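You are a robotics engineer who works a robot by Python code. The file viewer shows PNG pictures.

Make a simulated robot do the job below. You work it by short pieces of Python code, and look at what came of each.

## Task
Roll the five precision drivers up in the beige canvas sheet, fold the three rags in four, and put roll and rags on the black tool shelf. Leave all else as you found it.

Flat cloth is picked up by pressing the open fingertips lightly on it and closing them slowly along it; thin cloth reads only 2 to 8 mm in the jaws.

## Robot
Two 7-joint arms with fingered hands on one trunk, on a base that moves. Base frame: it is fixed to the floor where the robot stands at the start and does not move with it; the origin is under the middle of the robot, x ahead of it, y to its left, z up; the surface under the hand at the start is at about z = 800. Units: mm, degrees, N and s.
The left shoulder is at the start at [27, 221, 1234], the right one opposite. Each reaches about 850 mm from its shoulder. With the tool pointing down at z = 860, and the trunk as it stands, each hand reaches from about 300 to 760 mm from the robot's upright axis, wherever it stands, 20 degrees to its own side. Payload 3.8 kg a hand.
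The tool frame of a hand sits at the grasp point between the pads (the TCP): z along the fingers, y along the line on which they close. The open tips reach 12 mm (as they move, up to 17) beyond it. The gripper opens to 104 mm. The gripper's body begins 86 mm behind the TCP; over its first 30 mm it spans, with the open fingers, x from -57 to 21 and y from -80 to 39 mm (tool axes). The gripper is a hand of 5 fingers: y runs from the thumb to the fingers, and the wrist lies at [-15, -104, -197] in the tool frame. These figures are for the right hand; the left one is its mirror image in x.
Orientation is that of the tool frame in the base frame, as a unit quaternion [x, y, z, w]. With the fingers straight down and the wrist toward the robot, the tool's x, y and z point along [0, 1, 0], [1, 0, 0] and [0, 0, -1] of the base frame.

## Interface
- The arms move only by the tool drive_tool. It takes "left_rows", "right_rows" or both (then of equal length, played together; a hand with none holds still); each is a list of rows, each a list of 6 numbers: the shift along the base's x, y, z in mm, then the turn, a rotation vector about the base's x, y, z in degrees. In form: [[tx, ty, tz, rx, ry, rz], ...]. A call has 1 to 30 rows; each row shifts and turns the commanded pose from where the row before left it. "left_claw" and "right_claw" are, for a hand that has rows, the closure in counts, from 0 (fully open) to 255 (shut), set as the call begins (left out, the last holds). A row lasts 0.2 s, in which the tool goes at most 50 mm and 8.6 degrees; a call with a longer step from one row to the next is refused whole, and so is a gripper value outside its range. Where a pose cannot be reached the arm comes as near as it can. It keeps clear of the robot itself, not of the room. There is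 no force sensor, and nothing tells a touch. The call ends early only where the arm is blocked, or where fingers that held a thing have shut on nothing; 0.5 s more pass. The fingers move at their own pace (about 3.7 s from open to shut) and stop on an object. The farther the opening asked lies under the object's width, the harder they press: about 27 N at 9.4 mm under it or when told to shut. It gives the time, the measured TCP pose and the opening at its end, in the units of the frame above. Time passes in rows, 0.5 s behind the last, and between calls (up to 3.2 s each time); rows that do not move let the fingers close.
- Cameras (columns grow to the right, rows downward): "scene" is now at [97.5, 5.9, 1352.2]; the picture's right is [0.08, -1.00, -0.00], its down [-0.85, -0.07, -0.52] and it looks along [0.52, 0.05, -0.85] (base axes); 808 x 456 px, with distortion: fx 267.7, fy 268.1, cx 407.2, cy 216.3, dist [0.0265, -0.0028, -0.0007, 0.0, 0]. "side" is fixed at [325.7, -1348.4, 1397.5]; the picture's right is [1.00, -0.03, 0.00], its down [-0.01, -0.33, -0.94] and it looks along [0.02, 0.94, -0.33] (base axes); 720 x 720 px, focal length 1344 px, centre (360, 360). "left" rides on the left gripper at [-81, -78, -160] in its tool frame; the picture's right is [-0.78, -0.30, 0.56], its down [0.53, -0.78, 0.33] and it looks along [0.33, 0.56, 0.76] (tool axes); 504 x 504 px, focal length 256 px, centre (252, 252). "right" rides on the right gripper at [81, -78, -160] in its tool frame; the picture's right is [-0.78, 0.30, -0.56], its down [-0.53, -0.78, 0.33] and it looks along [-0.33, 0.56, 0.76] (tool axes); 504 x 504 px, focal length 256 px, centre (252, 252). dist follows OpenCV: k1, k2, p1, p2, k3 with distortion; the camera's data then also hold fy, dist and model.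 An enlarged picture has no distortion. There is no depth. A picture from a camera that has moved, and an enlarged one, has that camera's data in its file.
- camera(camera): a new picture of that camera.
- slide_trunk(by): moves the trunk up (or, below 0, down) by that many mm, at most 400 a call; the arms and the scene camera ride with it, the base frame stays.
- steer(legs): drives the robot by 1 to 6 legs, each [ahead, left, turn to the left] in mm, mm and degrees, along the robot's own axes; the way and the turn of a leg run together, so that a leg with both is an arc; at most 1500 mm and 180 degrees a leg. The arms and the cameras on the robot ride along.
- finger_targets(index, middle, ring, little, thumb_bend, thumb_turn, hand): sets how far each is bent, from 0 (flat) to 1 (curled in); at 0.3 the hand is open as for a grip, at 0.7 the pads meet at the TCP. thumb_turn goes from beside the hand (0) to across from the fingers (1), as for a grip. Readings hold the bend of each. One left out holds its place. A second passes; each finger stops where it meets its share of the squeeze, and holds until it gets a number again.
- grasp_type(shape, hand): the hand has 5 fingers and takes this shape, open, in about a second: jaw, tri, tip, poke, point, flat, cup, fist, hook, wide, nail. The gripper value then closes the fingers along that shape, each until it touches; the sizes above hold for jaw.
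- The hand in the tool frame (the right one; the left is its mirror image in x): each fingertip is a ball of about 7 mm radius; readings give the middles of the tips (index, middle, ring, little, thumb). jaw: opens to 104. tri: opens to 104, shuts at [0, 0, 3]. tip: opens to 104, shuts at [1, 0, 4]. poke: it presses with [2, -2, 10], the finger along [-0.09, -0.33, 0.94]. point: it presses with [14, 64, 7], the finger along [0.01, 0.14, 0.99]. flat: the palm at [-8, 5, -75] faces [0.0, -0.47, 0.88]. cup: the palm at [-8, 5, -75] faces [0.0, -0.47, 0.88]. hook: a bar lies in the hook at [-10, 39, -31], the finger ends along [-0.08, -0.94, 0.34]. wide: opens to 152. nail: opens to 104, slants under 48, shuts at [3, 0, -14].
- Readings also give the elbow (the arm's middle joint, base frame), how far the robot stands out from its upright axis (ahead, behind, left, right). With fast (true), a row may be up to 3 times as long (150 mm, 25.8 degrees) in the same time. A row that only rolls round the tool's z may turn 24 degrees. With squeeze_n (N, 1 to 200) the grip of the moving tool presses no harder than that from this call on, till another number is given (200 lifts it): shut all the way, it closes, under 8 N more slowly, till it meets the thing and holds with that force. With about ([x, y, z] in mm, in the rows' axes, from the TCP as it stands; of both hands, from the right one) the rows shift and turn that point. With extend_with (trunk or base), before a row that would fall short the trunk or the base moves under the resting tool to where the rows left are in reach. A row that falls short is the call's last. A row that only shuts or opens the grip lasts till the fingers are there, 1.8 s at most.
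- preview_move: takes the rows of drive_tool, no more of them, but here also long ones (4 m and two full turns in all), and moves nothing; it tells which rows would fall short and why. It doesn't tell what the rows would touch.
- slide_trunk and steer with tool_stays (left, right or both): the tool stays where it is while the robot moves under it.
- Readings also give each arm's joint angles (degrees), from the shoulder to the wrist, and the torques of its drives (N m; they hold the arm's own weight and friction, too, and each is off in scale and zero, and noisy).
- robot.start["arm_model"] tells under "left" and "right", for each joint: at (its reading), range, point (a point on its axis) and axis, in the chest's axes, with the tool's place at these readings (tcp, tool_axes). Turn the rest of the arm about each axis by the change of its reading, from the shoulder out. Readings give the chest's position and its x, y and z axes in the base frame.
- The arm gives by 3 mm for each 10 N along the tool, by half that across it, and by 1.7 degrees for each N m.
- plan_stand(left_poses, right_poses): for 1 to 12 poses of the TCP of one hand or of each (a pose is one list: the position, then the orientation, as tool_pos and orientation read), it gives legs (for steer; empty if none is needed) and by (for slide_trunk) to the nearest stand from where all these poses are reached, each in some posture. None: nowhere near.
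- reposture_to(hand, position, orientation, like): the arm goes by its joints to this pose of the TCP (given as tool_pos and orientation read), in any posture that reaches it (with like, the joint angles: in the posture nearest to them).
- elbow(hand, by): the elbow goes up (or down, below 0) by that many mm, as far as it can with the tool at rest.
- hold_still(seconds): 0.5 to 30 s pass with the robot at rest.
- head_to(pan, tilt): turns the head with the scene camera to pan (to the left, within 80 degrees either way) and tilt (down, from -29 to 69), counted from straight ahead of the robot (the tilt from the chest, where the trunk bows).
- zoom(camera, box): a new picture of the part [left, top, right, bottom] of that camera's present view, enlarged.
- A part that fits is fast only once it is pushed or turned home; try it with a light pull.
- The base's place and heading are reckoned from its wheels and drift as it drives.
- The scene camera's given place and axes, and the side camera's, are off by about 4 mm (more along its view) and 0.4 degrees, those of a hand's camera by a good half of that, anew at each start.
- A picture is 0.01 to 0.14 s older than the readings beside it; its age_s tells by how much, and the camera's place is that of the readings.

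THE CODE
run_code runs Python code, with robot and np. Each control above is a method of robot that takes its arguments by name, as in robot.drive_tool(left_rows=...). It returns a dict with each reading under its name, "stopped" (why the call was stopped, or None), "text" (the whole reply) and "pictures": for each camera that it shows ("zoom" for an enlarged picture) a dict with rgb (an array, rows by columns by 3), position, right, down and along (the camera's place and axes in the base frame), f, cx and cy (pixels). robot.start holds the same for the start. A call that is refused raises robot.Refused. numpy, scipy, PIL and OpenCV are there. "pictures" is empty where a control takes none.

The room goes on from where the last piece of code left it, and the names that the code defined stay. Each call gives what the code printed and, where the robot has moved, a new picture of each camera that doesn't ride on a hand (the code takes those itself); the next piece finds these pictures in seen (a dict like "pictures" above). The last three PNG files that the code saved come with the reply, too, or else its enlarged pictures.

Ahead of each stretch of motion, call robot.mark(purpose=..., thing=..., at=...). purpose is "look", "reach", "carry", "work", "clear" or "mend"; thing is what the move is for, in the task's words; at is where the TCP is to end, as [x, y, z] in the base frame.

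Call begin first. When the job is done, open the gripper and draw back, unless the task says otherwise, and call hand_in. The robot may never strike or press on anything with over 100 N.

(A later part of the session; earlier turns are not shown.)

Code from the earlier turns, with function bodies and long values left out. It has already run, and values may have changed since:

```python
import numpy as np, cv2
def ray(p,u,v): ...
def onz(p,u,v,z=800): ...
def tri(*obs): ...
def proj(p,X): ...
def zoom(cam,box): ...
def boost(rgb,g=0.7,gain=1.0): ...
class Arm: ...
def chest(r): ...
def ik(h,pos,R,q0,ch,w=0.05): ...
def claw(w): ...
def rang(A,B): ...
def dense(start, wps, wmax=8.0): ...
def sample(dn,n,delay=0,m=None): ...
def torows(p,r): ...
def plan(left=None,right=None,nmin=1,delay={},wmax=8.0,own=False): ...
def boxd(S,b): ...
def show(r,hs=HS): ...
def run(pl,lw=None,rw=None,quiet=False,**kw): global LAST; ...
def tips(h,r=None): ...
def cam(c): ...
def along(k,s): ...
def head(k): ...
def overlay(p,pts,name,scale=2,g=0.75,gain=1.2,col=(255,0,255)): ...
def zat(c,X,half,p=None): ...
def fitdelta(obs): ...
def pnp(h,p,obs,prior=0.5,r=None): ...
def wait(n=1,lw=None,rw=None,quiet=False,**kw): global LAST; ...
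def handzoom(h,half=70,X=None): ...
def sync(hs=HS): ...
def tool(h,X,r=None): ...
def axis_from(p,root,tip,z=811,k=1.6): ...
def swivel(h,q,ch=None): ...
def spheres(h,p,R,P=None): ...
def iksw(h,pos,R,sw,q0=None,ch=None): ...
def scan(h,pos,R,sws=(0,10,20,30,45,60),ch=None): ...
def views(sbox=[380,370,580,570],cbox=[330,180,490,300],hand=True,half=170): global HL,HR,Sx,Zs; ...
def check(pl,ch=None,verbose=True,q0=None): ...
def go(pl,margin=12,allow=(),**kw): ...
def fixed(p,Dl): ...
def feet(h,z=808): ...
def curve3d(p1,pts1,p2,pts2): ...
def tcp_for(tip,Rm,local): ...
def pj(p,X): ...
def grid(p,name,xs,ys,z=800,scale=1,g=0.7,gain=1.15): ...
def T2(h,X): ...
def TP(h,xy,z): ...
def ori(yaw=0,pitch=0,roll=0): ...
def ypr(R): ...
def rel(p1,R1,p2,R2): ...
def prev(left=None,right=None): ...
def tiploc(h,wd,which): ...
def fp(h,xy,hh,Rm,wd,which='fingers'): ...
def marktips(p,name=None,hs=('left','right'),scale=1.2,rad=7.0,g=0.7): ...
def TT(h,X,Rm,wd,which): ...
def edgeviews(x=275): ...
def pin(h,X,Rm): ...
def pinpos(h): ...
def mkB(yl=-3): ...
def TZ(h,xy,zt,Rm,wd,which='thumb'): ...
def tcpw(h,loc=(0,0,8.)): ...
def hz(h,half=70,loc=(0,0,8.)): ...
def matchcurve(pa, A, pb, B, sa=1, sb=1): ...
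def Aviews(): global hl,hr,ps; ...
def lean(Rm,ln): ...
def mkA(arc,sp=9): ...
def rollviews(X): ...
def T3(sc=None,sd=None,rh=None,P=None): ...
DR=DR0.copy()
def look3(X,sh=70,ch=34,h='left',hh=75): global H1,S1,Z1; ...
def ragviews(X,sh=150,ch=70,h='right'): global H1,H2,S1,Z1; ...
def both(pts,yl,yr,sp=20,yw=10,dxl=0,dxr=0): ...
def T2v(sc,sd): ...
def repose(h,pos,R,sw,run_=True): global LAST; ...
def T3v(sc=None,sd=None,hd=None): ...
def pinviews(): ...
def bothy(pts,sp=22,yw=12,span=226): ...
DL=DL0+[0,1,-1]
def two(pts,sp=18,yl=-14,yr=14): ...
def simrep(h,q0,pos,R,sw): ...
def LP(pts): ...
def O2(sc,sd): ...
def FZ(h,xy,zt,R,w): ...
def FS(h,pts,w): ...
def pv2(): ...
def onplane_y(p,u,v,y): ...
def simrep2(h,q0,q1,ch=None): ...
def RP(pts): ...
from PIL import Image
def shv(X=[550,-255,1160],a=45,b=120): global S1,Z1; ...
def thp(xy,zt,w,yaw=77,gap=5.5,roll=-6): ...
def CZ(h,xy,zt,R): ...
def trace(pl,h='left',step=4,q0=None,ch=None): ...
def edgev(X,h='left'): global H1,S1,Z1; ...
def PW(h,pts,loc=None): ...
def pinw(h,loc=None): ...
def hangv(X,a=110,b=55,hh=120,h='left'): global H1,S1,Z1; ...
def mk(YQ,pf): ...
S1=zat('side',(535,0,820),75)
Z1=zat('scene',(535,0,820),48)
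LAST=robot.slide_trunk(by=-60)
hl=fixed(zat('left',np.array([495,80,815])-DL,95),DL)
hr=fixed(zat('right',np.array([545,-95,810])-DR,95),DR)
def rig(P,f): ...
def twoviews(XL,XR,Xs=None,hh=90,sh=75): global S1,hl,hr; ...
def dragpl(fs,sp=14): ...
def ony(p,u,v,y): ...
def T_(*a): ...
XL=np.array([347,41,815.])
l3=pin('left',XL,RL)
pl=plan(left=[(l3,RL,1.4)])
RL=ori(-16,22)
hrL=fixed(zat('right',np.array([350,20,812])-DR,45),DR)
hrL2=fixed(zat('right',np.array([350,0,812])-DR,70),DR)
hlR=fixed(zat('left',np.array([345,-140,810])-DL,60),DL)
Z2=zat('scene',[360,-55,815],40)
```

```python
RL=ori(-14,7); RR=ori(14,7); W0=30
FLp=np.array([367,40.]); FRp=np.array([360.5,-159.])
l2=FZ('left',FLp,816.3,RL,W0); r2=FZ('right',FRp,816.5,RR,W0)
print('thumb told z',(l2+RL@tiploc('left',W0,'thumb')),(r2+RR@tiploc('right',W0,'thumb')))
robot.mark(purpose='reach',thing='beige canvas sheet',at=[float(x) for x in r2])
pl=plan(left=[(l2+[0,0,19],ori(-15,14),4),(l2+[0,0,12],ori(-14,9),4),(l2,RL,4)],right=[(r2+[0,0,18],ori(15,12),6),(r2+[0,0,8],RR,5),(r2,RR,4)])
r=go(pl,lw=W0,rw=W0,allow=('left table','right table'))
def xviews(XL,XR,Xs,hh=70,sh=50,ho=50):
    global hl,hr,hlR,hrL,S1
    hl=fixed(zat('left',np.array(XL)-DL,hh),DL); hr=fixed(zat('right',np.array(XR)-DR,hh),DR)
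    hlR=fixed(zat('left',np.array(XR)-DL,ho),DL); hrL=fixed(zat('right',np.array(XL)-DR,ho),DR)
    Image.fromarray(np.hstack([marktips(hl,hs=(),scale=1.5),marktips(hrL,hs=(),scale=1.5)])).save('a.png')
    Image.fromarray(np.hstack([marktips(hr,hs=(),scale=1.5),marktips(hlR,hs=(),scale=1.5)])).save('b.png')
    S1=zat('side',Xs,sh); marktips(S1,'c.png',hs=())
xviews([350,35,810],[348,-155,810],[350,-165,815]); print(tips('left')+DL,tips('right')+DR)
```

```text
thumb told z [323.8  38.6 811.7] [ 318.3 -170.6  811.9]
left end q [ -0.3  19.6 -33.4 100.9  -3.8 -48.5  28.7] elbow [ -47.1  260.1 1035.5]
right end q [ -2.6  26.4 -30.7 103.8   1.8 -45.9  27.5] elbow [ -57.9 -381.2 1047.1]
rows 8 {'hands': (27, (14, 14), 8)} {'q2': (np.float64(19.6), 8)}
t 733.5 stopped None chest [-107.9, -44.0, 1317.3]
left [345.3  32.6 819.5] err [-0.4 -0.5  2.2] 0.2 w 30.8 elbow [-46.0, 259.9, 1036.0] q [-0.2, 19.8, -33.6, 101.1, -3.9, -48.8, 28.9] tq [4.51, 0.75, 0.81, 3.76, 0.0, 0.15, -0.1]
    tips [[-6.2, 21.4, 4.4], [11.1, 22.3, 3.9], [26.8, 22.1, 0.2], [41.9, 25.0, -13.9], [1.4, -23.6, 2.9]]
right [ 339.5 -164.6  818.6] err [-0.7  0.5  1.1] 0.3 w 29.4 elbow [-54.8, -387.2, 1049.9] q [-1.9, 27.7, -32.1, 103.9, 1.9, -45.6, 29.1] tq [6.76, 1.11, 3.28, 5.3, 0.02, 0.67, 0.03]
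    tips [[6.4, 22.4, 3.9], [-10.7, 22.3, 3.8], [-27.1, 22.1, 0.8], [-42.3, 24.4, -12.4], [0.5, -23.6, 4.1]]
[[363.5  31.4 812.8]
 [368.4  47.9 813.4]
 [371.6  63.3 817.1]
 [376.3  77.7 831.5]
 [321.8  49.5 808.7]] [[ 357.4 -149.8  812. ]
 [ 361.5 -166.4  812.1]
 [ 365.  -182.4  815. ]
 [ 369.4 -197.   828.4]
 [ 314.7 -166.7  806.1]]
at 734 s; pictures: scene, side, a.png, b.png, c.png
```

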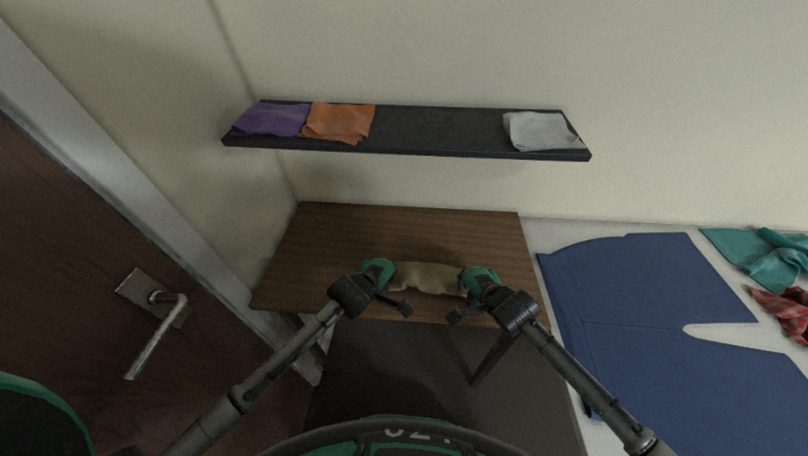

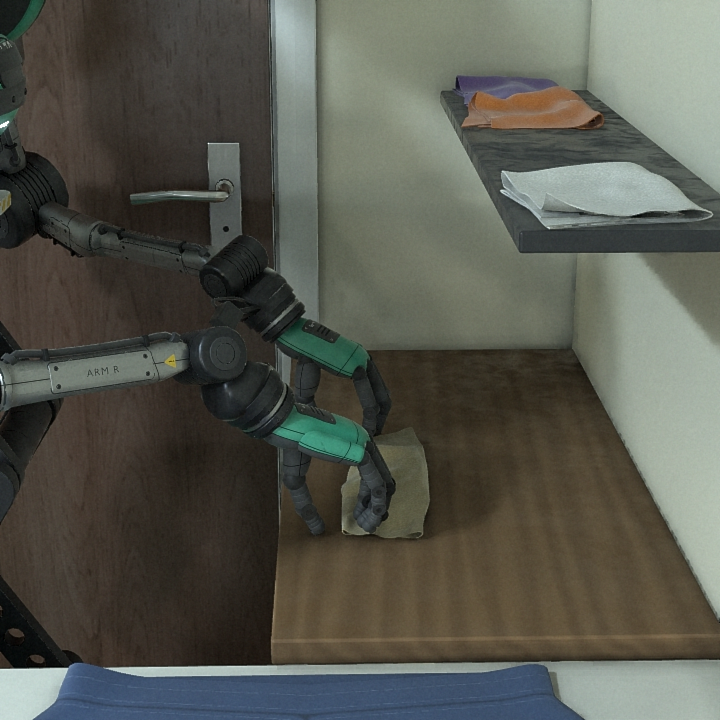

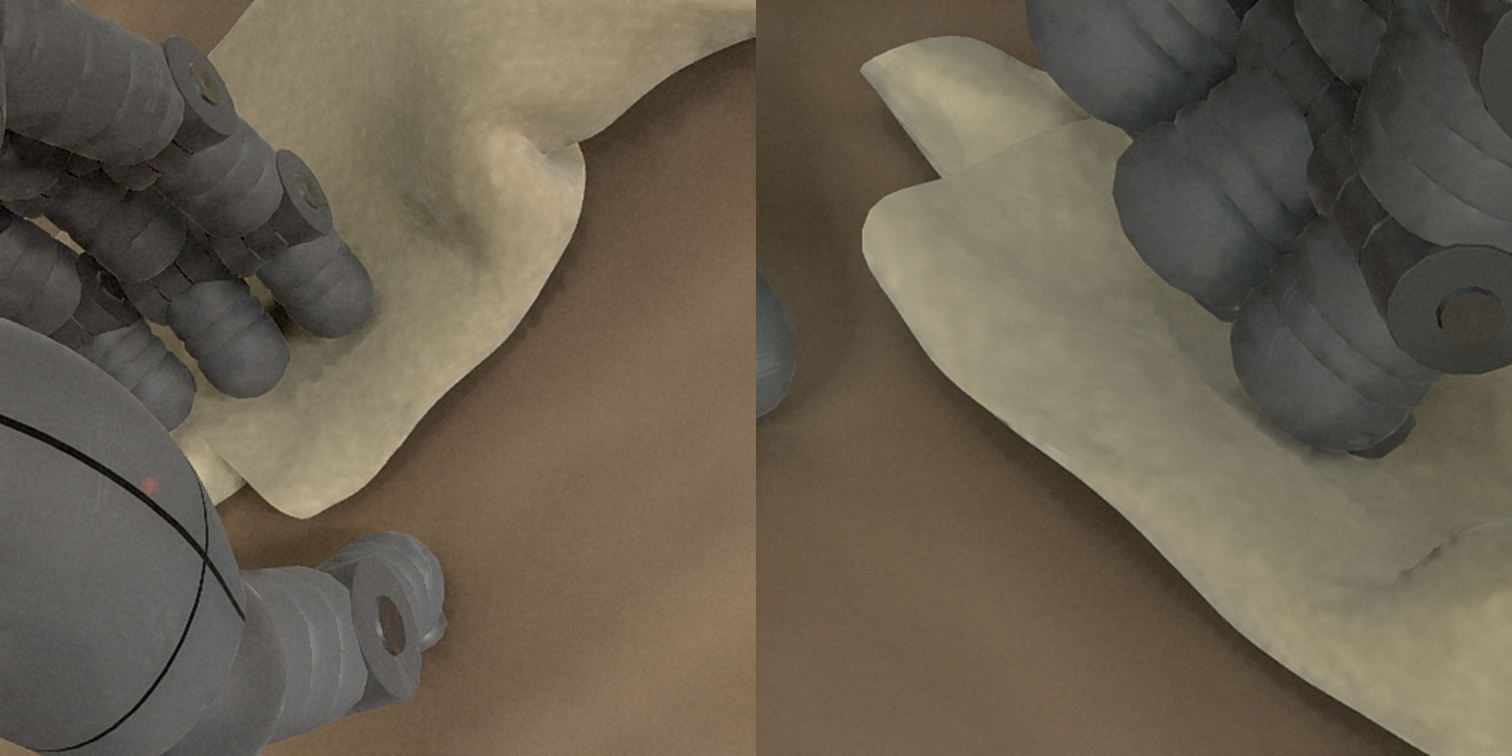

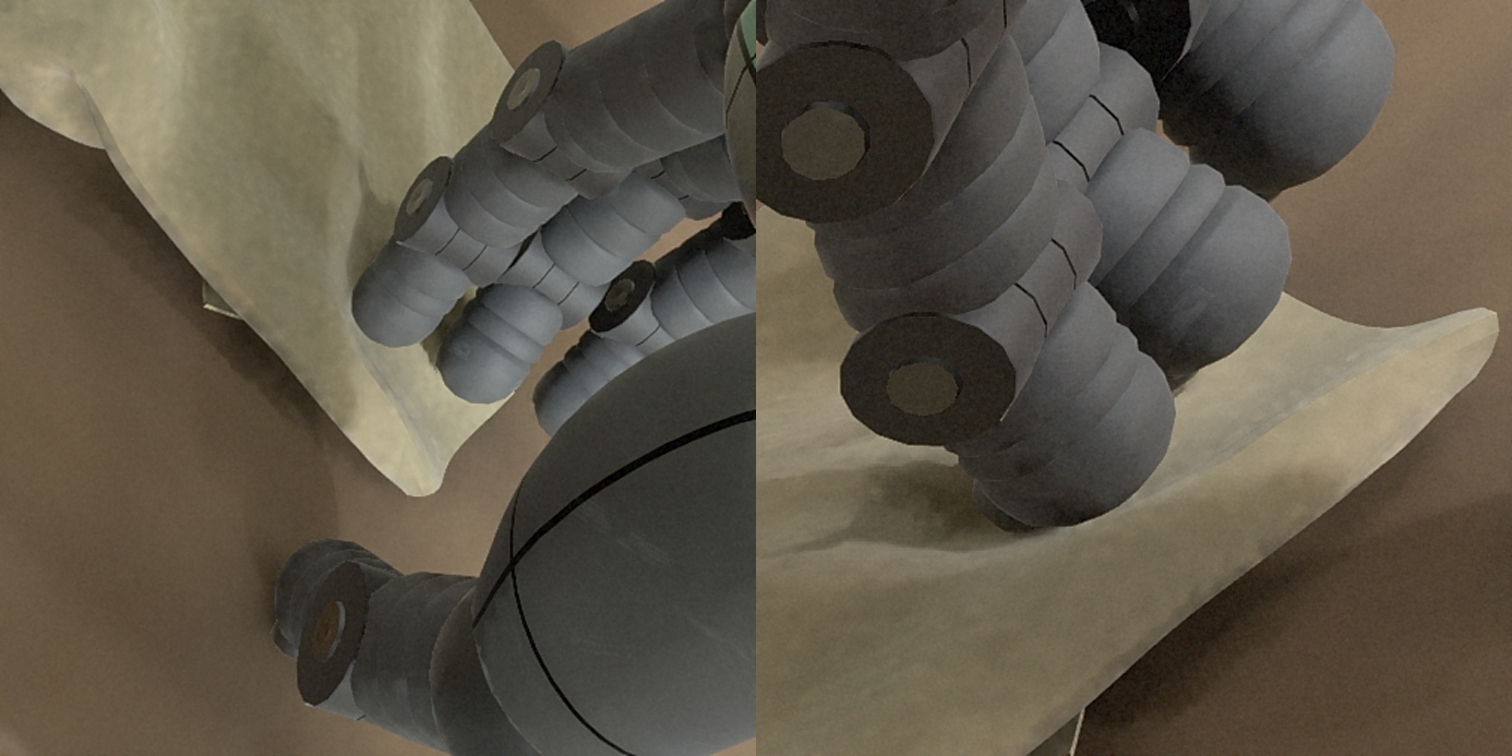

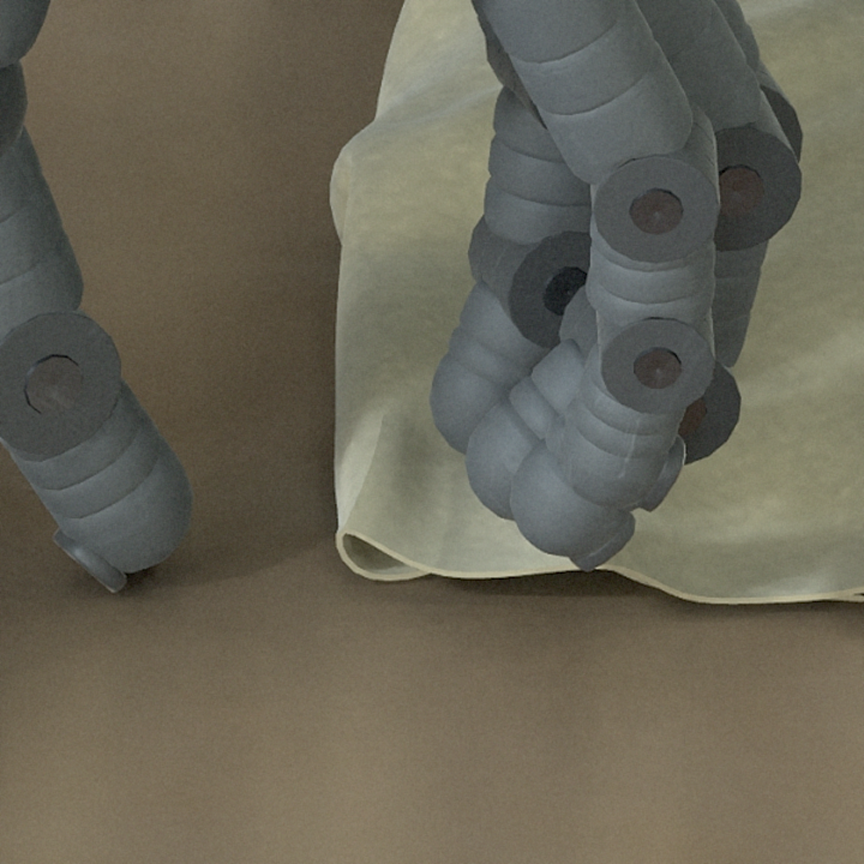

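```python
L=[];R=[]
for w,p,dx in [(20,9,-0.5),(10,12,-1.5),(0,17,-3)]:
    RL=ori(-14,p); RR=ori(14,p)
    L.append((FZ('left',FLp+[dx,0],816.0,RL,w),RL,3.2)); R.append((FZ('right',FRp+[dx,0],816.3,RR,w),RR,3.2))
pl=plan(left=L,right=R)
r=go(pl,lw=0,rw=0,squeeze_n=15,allow=('left table','right table'))
if LAST['left_grip_width']>4 or LAST['right_grip_width']>4: wait(1,lw=0,rw=0,squeeze_n=15)
xviews([350,35,810],[348,-155,810],[350,-165,815]); print(tips('left')+DL,tips('right')+DR)
```

```text
left end q [ -4.6  17.8 -31.3  98.9 -14.2 -35.4  33.4] elbow [ -68.9  251.9 1033.2]
right end q [ -6.7  24.6 -29.  101.7  -8.7 -32.9  32.8] elbow [ -77.8 -373.7 1044.5]
rows 5 {'hands': (27, (14, 14), 0)} {'q2': (np.float64(17.8), 5)}
t 735.0 stopped None chest [-108.2, -44.1, 1317.1]
left [355.3  28.6 820.5] err [-1.5 -1.   3.1] 0.4 w 0.0 elbow [-68.0, 253.9, 1033.2] q [-4.6, 18.2, -31.6, 99.8, -14.0, -36.1, 33.3] tq [3.53, 0.7, 1.54, 4.08, -0.25, 0.07, -0.09]
    tips [[-5.8, 5.9, 4.3], [11.9, 0.3, 3.5], [27.8, 0.3, 0.0], [42.3, 8.6, -12.3], [-0.3, -7.6, 3.0]]
right [ 349.8 -160.8  819.6] err [-1.5  0.8  1.9] 0.3 w 0.0 elbow [-76.2, -376.0, 1045.1] q [-6.6, 25.2, -29.3, 102.3, -8.2, -33.3, 32.8] tq [4.72, 1.53, 3.24, 5.19, -0.09, 0.32, 0.01]
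    tips [[7.1, 2.4, 4.6], [-10.4, 2.5, 5.6], [-27.3, -0.2, 1.8], [-43.4, 3.5, -12.4], [-0.4, -8.7, 4.5]]
[[359.1  31.3 813.1]
 [358.   49.8 812.3]
 [360.9  65.5 815.7]
 [368.7  78.4 829.9]
 [347.5  39.9 810.4]] [[ 349.1 -150.   810.4]
 [ 353.8 -166.9  809.5]
 [ 354.4 -184.2  812.3]
 [ 357.8 -199.9  827. ]
 [ 340.6 -159.9  807.3]]
at 738 s; pictures: scene, side, a.png, b.png, c.png
```

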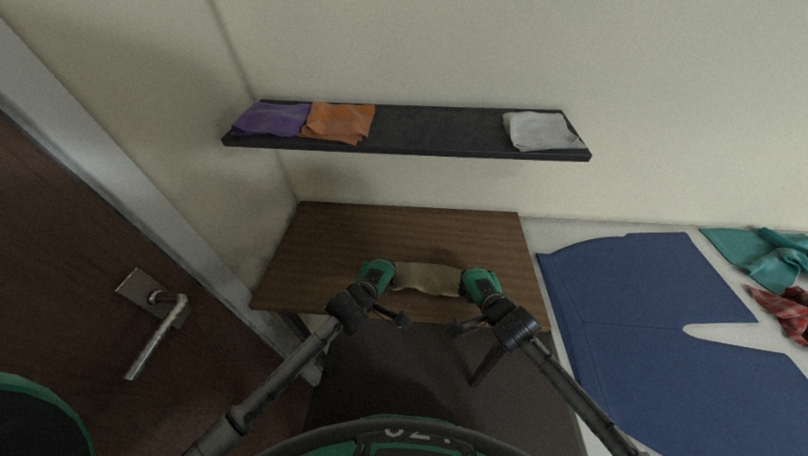

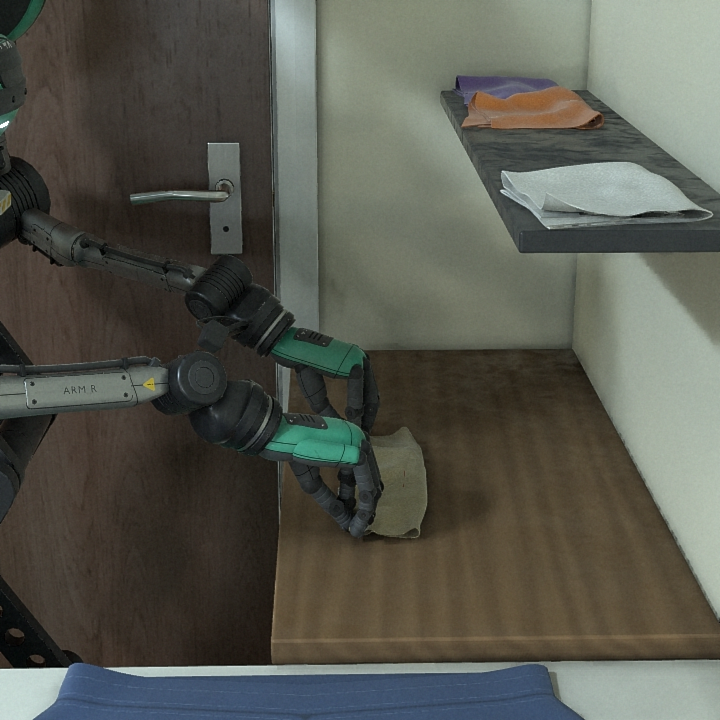

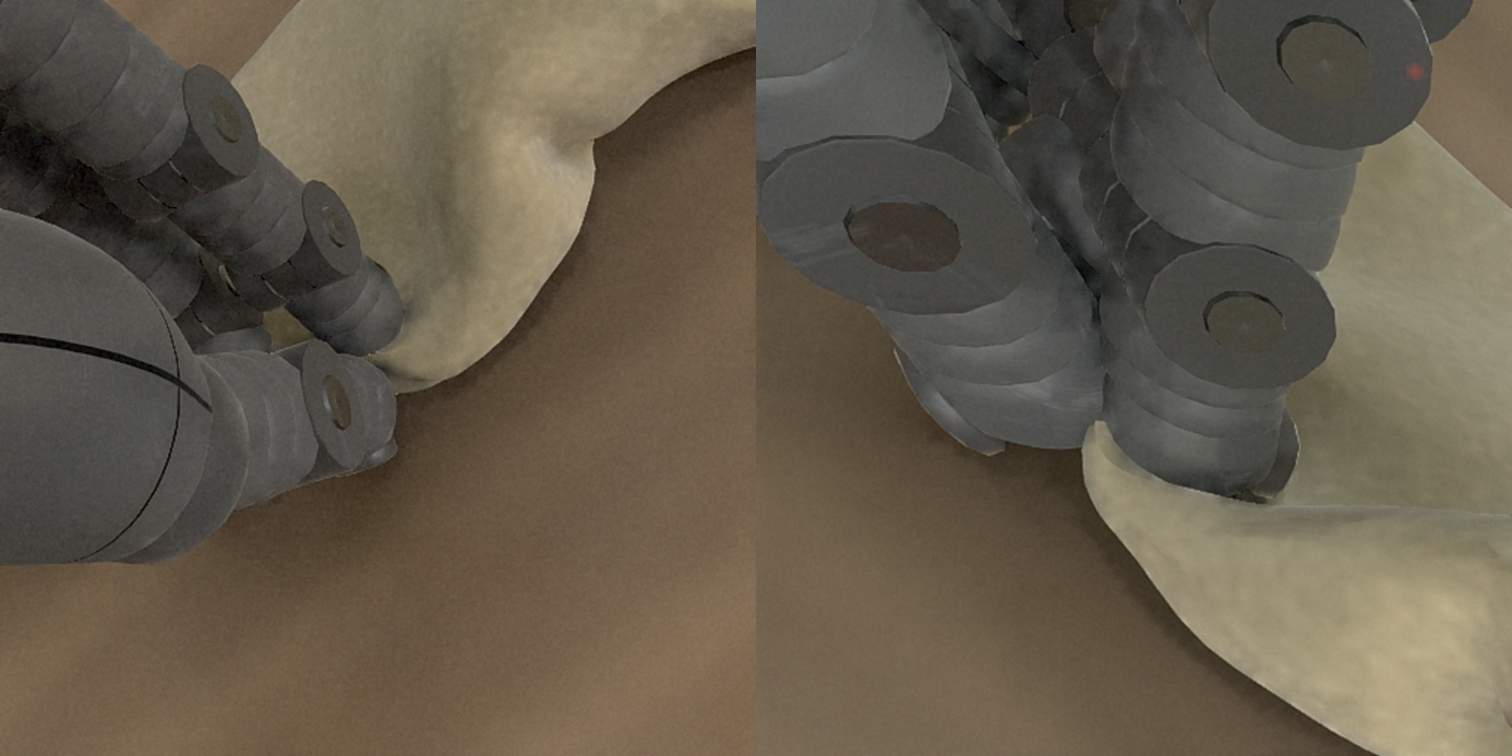

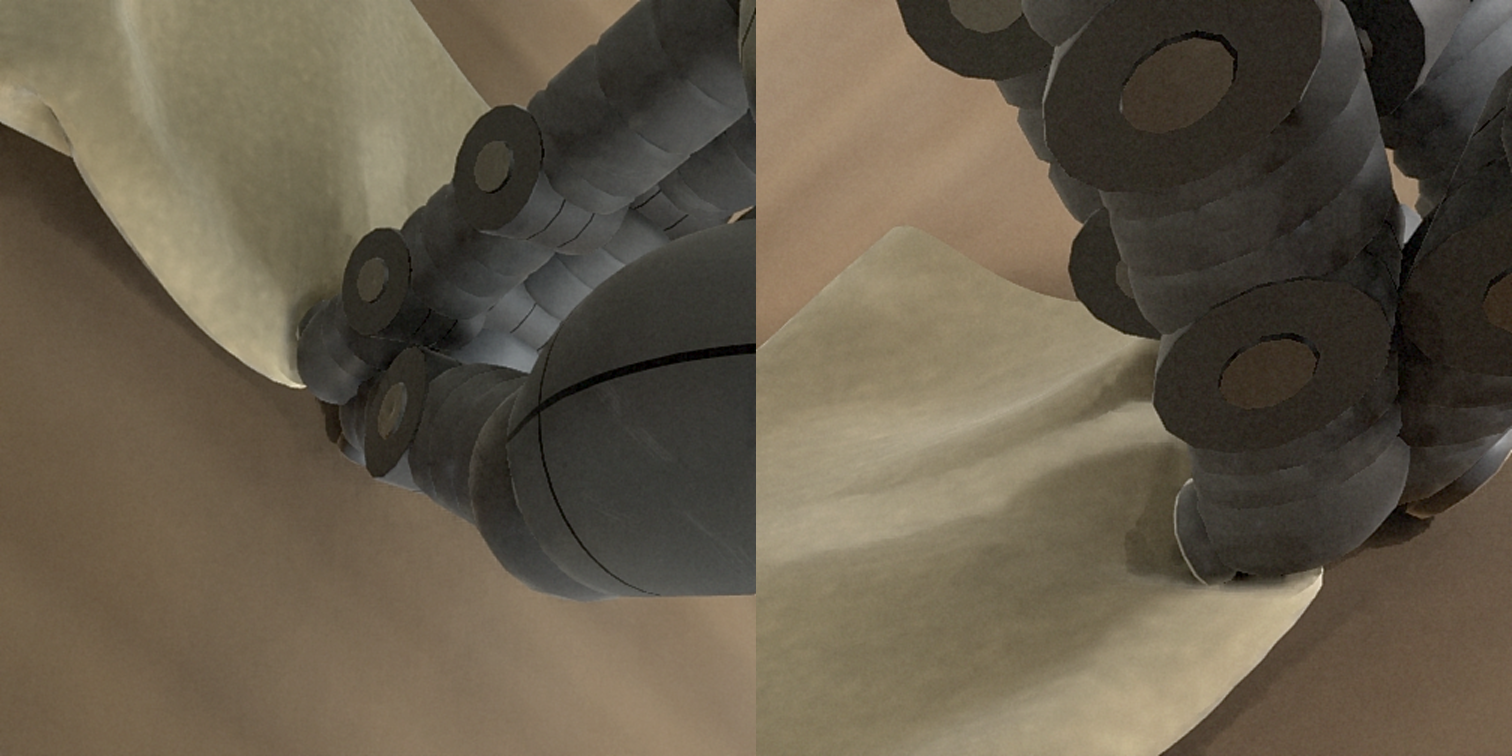

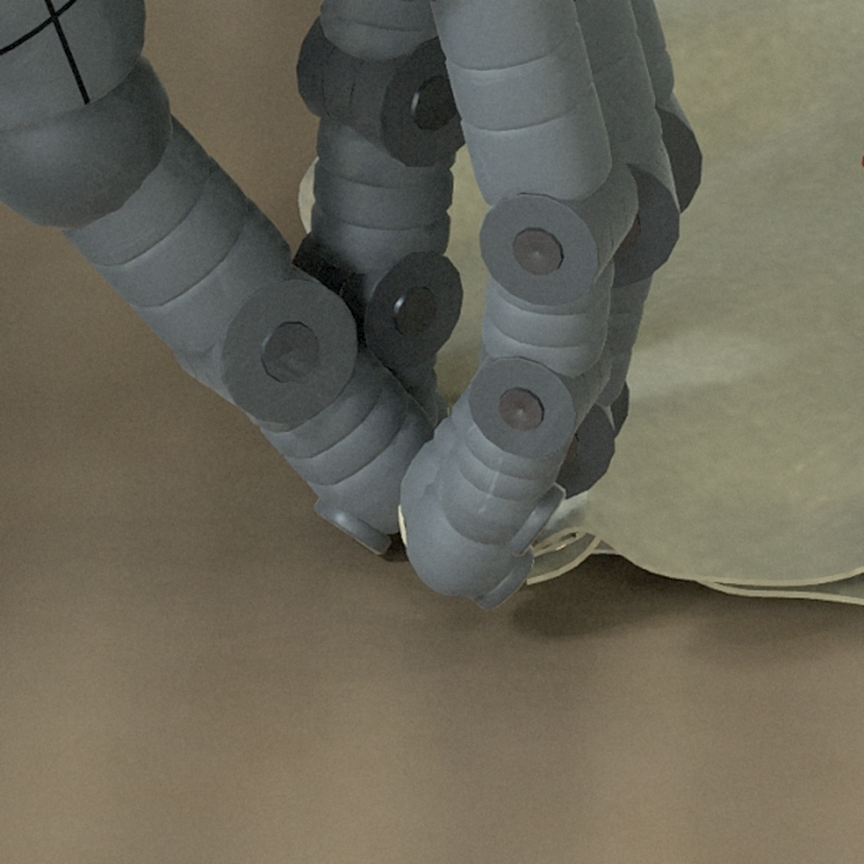

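```python
robot.mark(purpose='work',thing='beige canvas sheet',at=[365.,-160.,855.])
r=go(two([((354,39,822),(347,-158,820),17,5),((362,39,846),(356,-158,844),20,7)]),allow=('left table','right table'))
xviews([365,20,825],[360,-140,825],[375,-165,825],hh=100,sh=55,ho=70)
```

```text
left end q [ -5.1  19.2 -30.7 104.9 -14.1 -37.5  33.2] elbow [ -71.2  259.  1035. ]
right end q [ -7.3  26.  -27.9 107.2  -8.7 -34.6  33.1] elbow [ -80.3 -381.  1047.4]
rows 8 {'hands': (31, (14, 14), 3)} {'q2': (np.float64(18.0), 0)}
t 739.7 stopped None chest [-106.3, -44.0, 1317.0]
left [363.3  28.8 853.7] err [ 0.2 -0.3 -1.4] 0.1 w 0.0 elbow [-71.1, 257.9, 1035.1] q [-5.4, 19.1, -30.6, 105.0, -14.2, -37.4, 33.0] tq [6.23, 0.19, 2.07, 7.29, -0.31, 0.79, -0.04]
    tips [[-8.2, 3.8, 4.5], [10.1, 1.0, 4.6], [27.8, 0.3, 0.0], [42.7, 2.1, -12.2], [2.6, -2.7, 1.5]]
right [ 357.3 -160.6  852.8] err [-0.8  0.5 -0.8] 0.4 w 0.0 elbow [-80.9, -380.9, 1047.0] q [-7.8, 26.0, -27.8, 107.5, -8.9, -34.3, 32.9] tq [6.55, 0.66, 4.18, 7.83, -0.23, 1.07, 0.14]
    tips [[8.7, -1.9, 3.3], [-11.6, 2.7, 4.9], [-27.2, -1.1, 0.5], [-43.5, 2.9, -12.5], [-0.8, -3.4, 3.5]]
at 740 s; pictures: scene, side, a.png, b.png, c.png
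```

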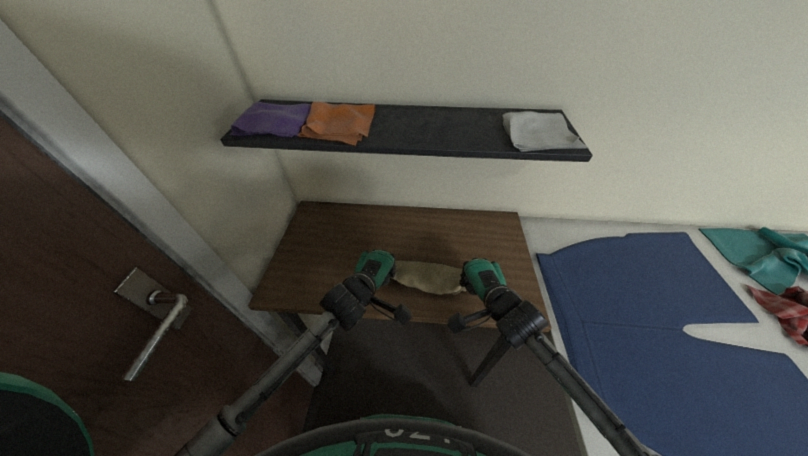

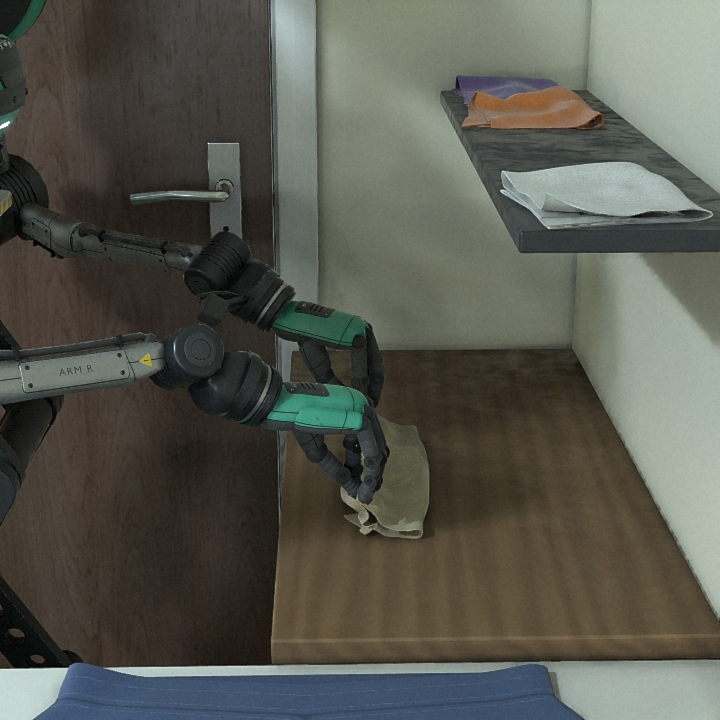

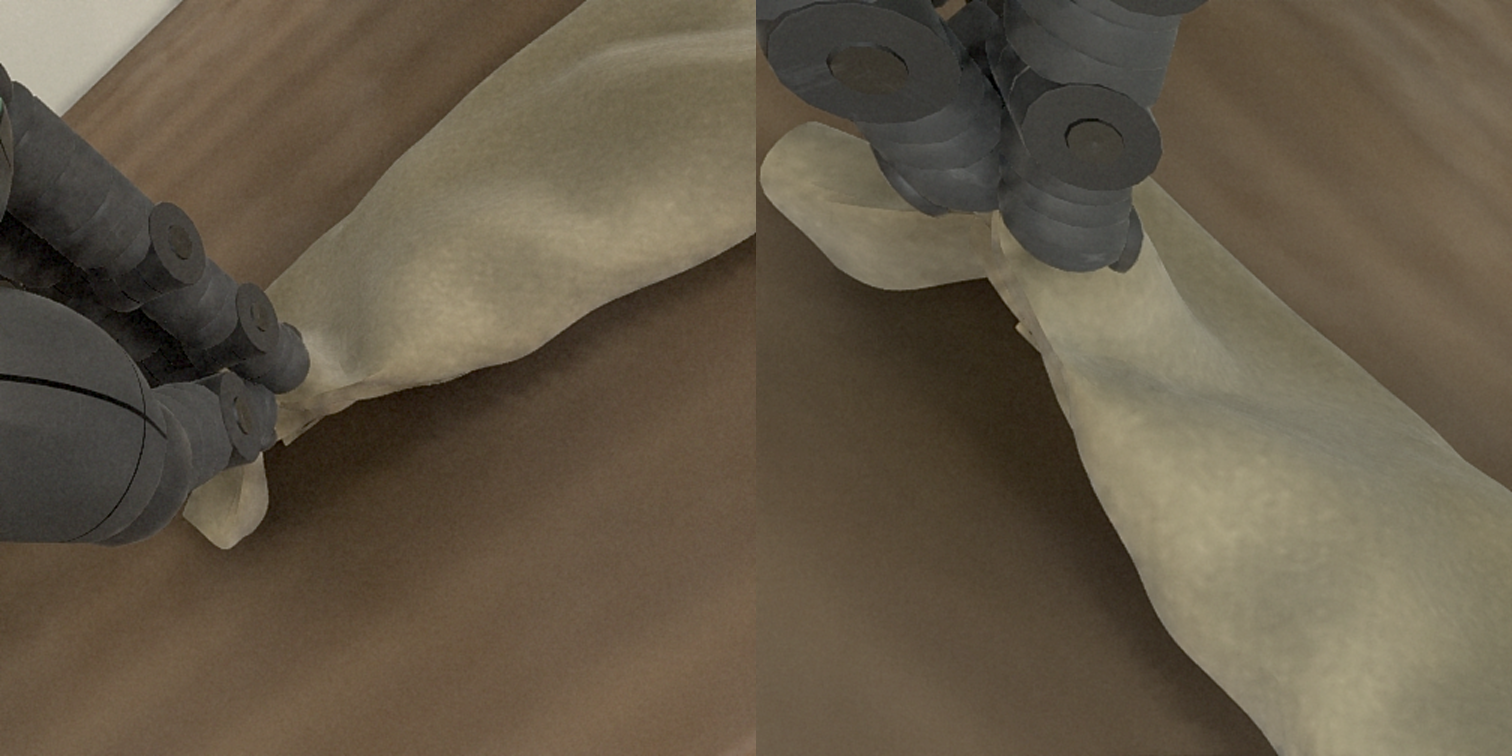

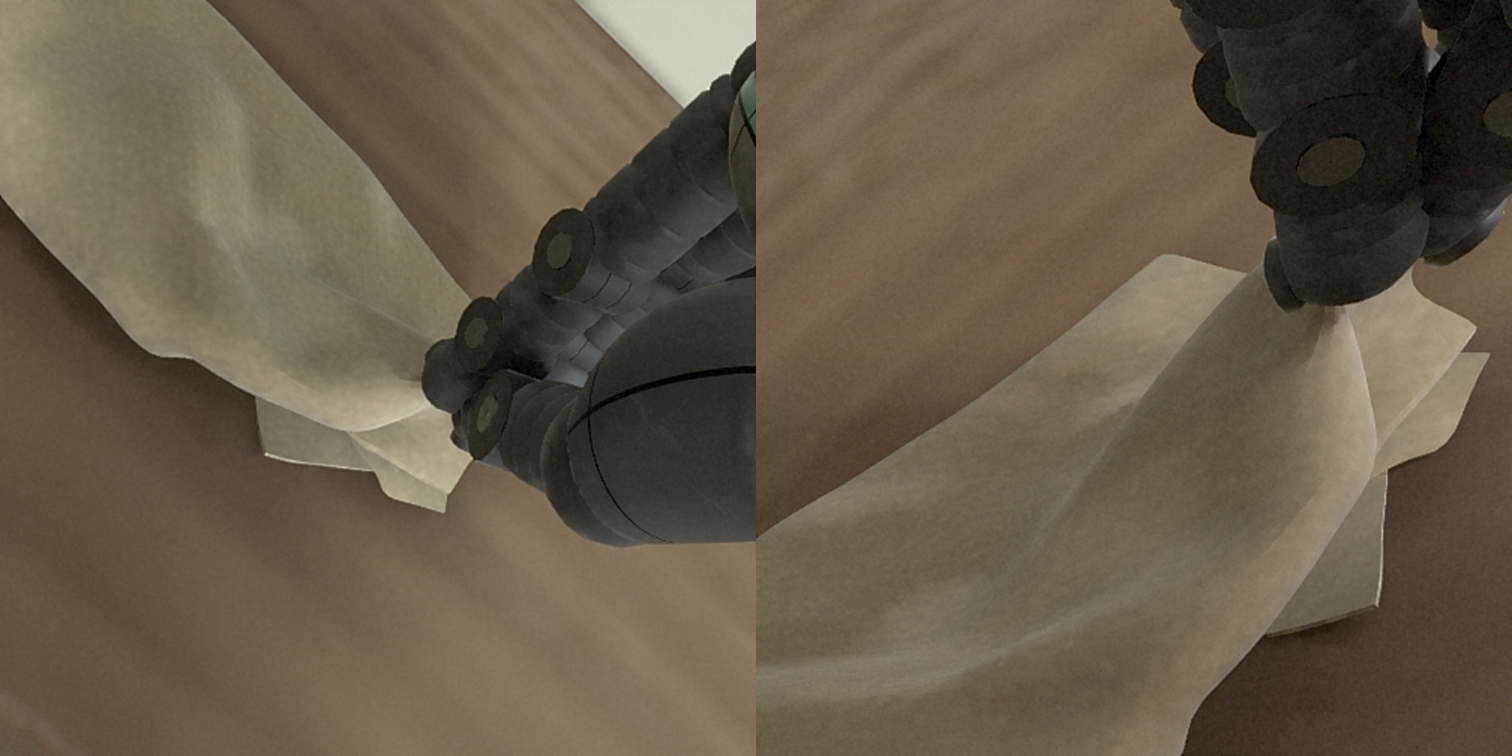

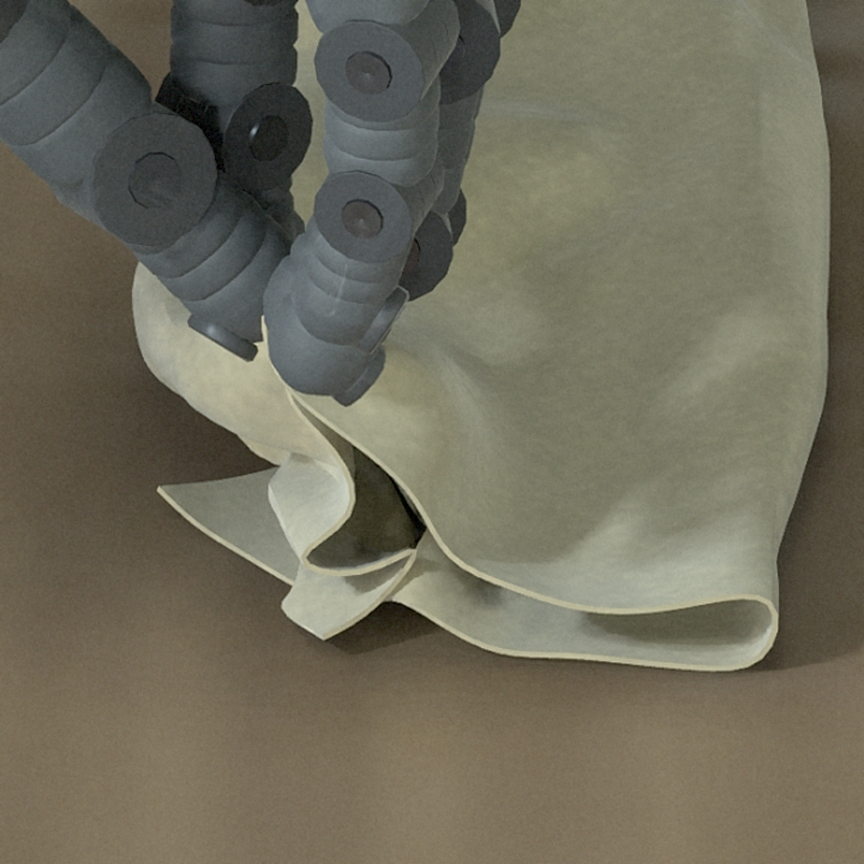

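```python
r=go(two([((374,41,862),(368,-160,860),22,7),((390,42,873),(384,-161,871),24,7)]),allow=('left table','right table'))
def wide(X,sh=60,ch=40):
    global hl,hr,S1,Z1
    hl=cam('left'); hr=cam('right')
    hl=fixed(zat('left',np.array(X)+[0,45,0]-DL,135),DL); hr=fixed(zat('right',np.array(X)-[0,45,0]-DR,135),DR)
    Image.fromarray(np.hstack([marktips(hl,hs=(),scale=1.6),marktips(hr,hs=(),scale=1.6)])).save('a.png')
    Z1=zat('scene',X,ch); marktips(Z1,'b.png',hs=(),scale=1.6)
    S1=zat('side',np.array(X)-[0,60,0],sh); marktips(S1,'c.png',hs=())
wide([380,-58,825])
```

```text
left end q [ -2.7  19.3 -29.6 105.3 -13.4 -36.   32.8] elbow [ -57.2  260.  1035.2]
right end q [ -4.8  26.2 -26.9 107.5  -7.9 -33.1  32.8] elbow [ -66.7 -382.2 1047.5]
rows 7 {'hands': (35, (14, 14), 0)} {'q2': (np.float64(19.1), 0)}
t 742.1 stopped None chest [-106.2, -44.0, 1317.0]
left [390.6  31.9 880.7] err [-0.2 -0.3 -1.4] 0.2 w 0.0 elbow [-58.1, 260.2, 1035.0] q [-2.7, 19.2, -29.6, 105.1, -13.3, -35.8, 32.5] tq [6.13, 0.28, 2.27, 7.56, -0.37, 0.9, -0.03]
    tips [[-8.2, 3.8, 4.5], [10.8, 1.1, 5.1], [27.8, 0.3, 0.0], [42.7, 2.1, -12.2], [3.0, -2.9, 2.0]]
right [ 386.3 -164.2  879.7] err [ 0.5 -0.  -0.9] 0.3 w 0.0 elbow [-66.0, -382.9, 1048.0] q [-4.6, 26.4, -27.0, 107.3, -7.4, -33.2, 32.3] tq [7.66, 1.36, 4.32, 7.22, -0.14, 0.96, 0.08]
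    tips [[8.7, -1.9, 3.3], [-11.6, 2.7, 4.9], [-27.2, -1.1, 0.5], [-43.5, 2.9, -12.5], [-0.8, -3.4, 3.5]]
at 742 s; pictures: scene, side, a.png, b.png, c.png
```

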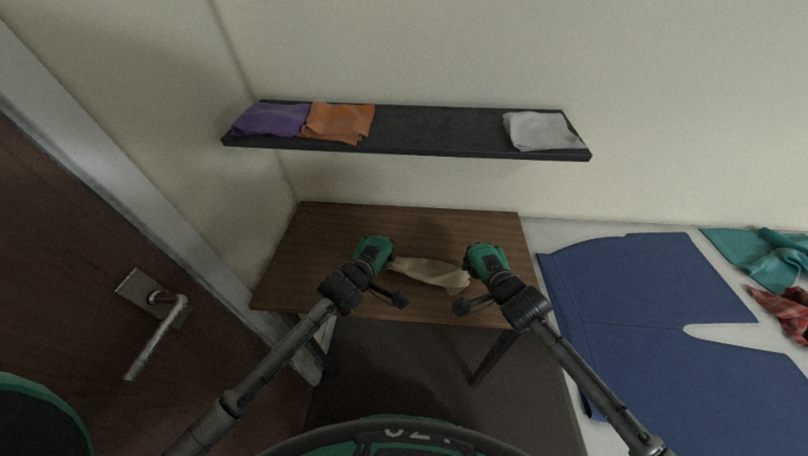

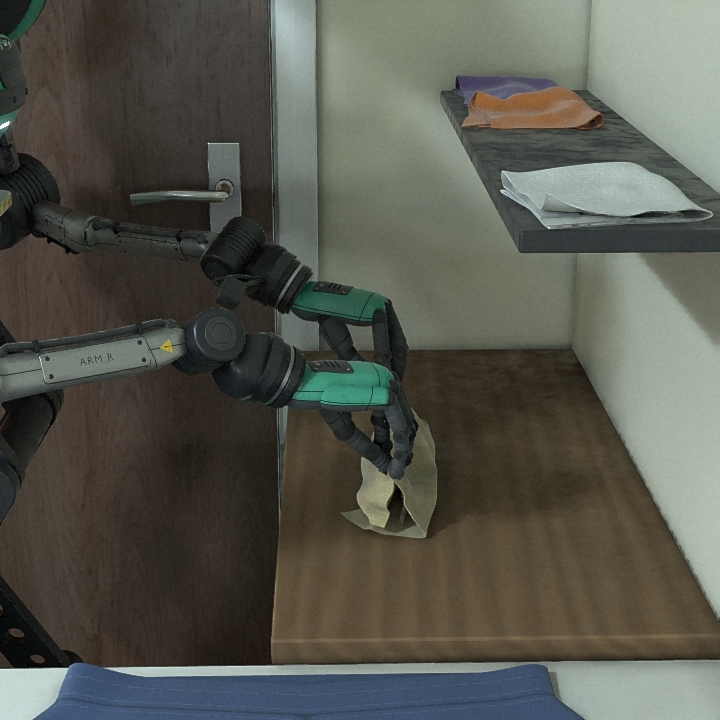

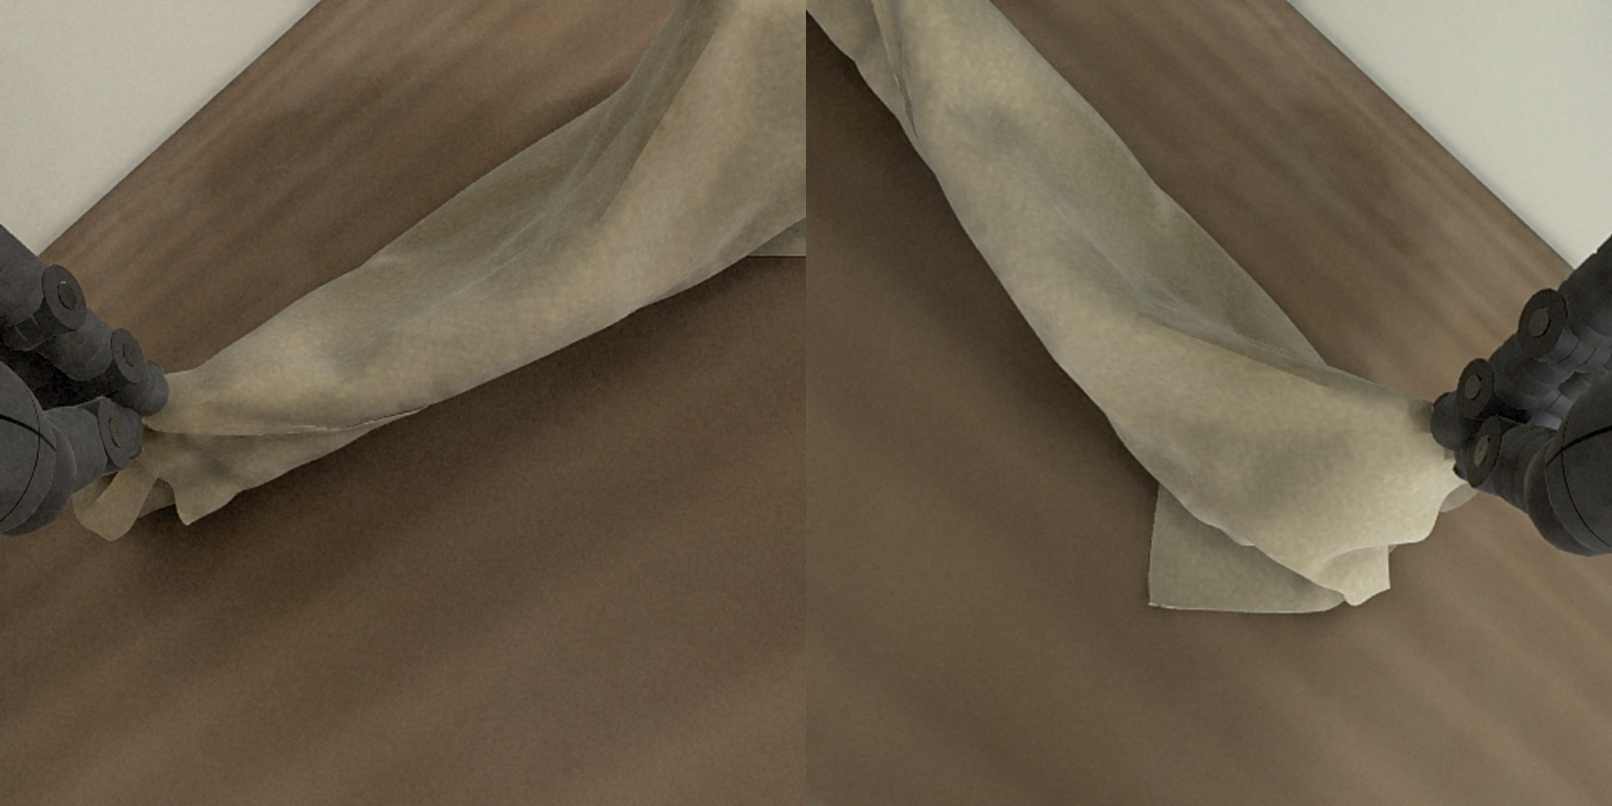

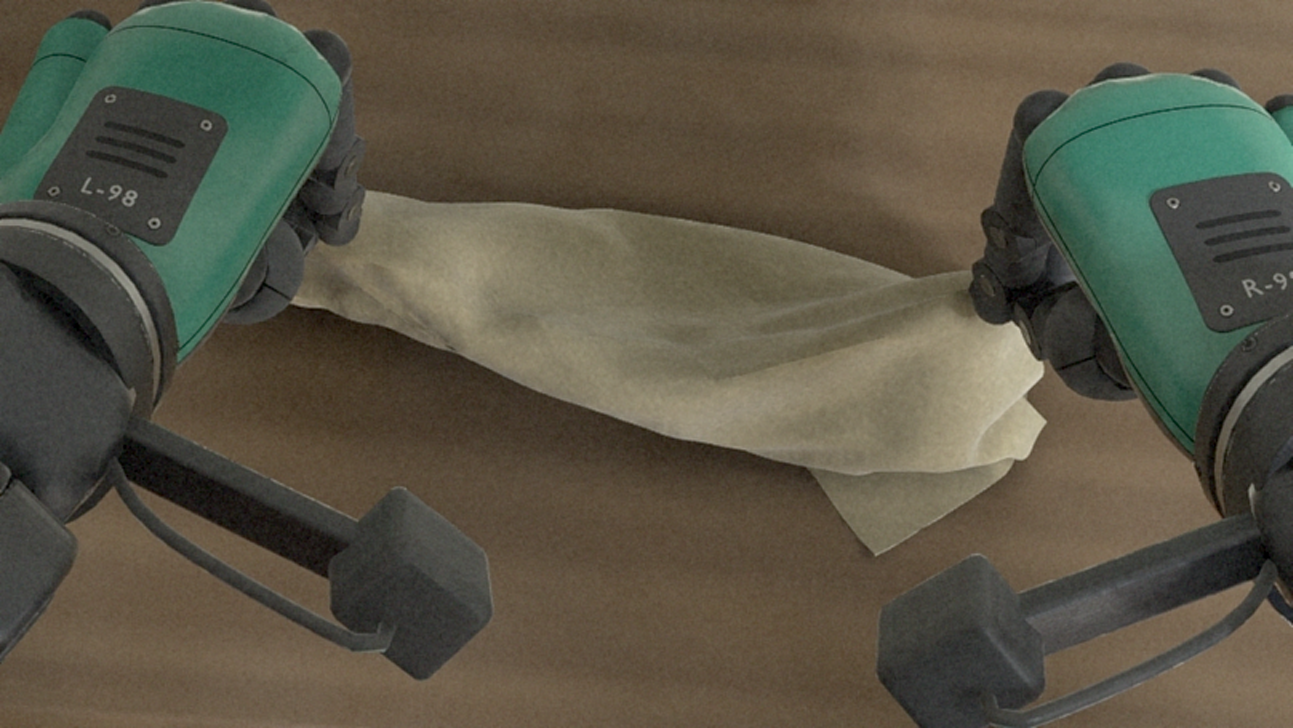

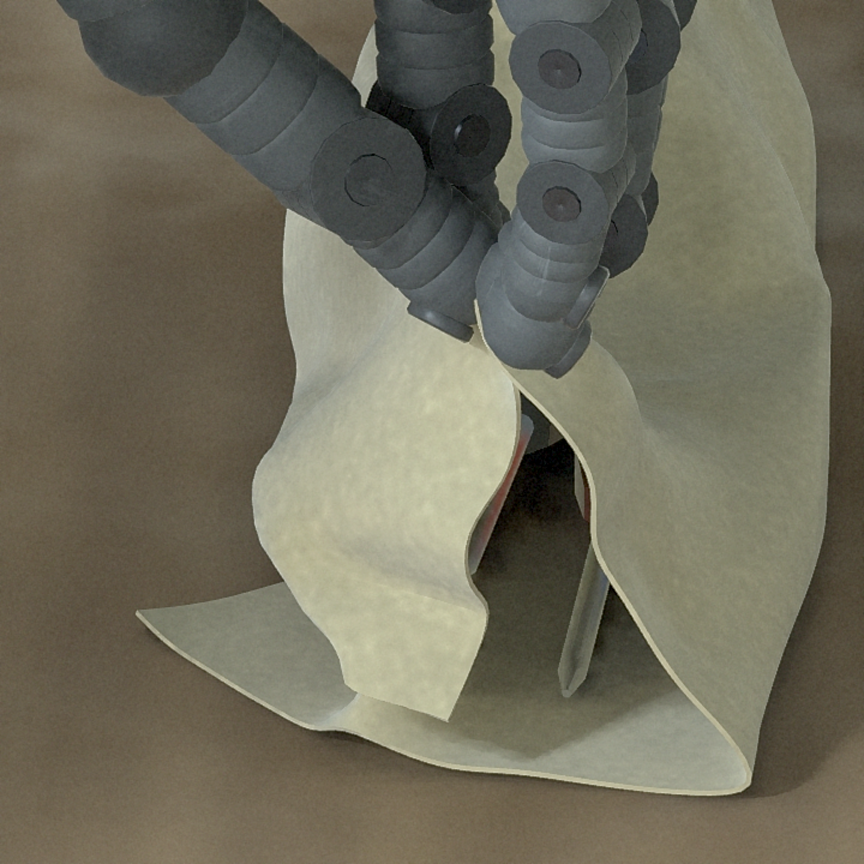

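```python
robot.mark(purpose='mend',thing='beige canvas sheet',at=[372.,32.,830.])
r=go(LP([((380,42,848),-14,22,8),((371,42,824),-14,20,6)]),allow=('left table',),quiet=True)
wait(3,lw=16)
wide([385,-50,825]); 
hl2=hz('left',60); hrL=fixed(zat('right',np.array([375,25,820])-DR,55),DR)
Image.fromarray(np.hstack([marktips(hl2,hs=(),scale=1.6),marktips(hrL,hs=(),scale=1.6)])).save('c.png')
```

```text
left end q [ -4.2  17.9 -30.2  99.7 -14.8 -33.6  33.3] elbow [ -65.2  252.4 1033. ]
rows 9 {'hands': (45, (14, 14), 2)} {'q2': (np.float64(17.9), 9)}
t 746.0 stopped None chest [-106.4, -43.9, 1317.0]
left [371.9  32.  831.5] err [-0.2 -0.1 -1.6] 0.4 w 16.9 elbow [-67.0, 250.9, 1033.1] q [-4.5, 17.5, -29.9, 99.4, -15.1, -33.0, 33.1] tq [6.22, 0.36, 1.58, 7.32, -0.24, 0.83, -0.04]
    tips [[-6.7, 15.0, 4.2], [10.7, 14.7, 3.8], [28.3, 16.2, 0.1], [41.5, 17.7, -12.3], [0.3, -15.9, 2.2]]
at 746 s; pictures: scene, side, a.png, b.png, c.png
```

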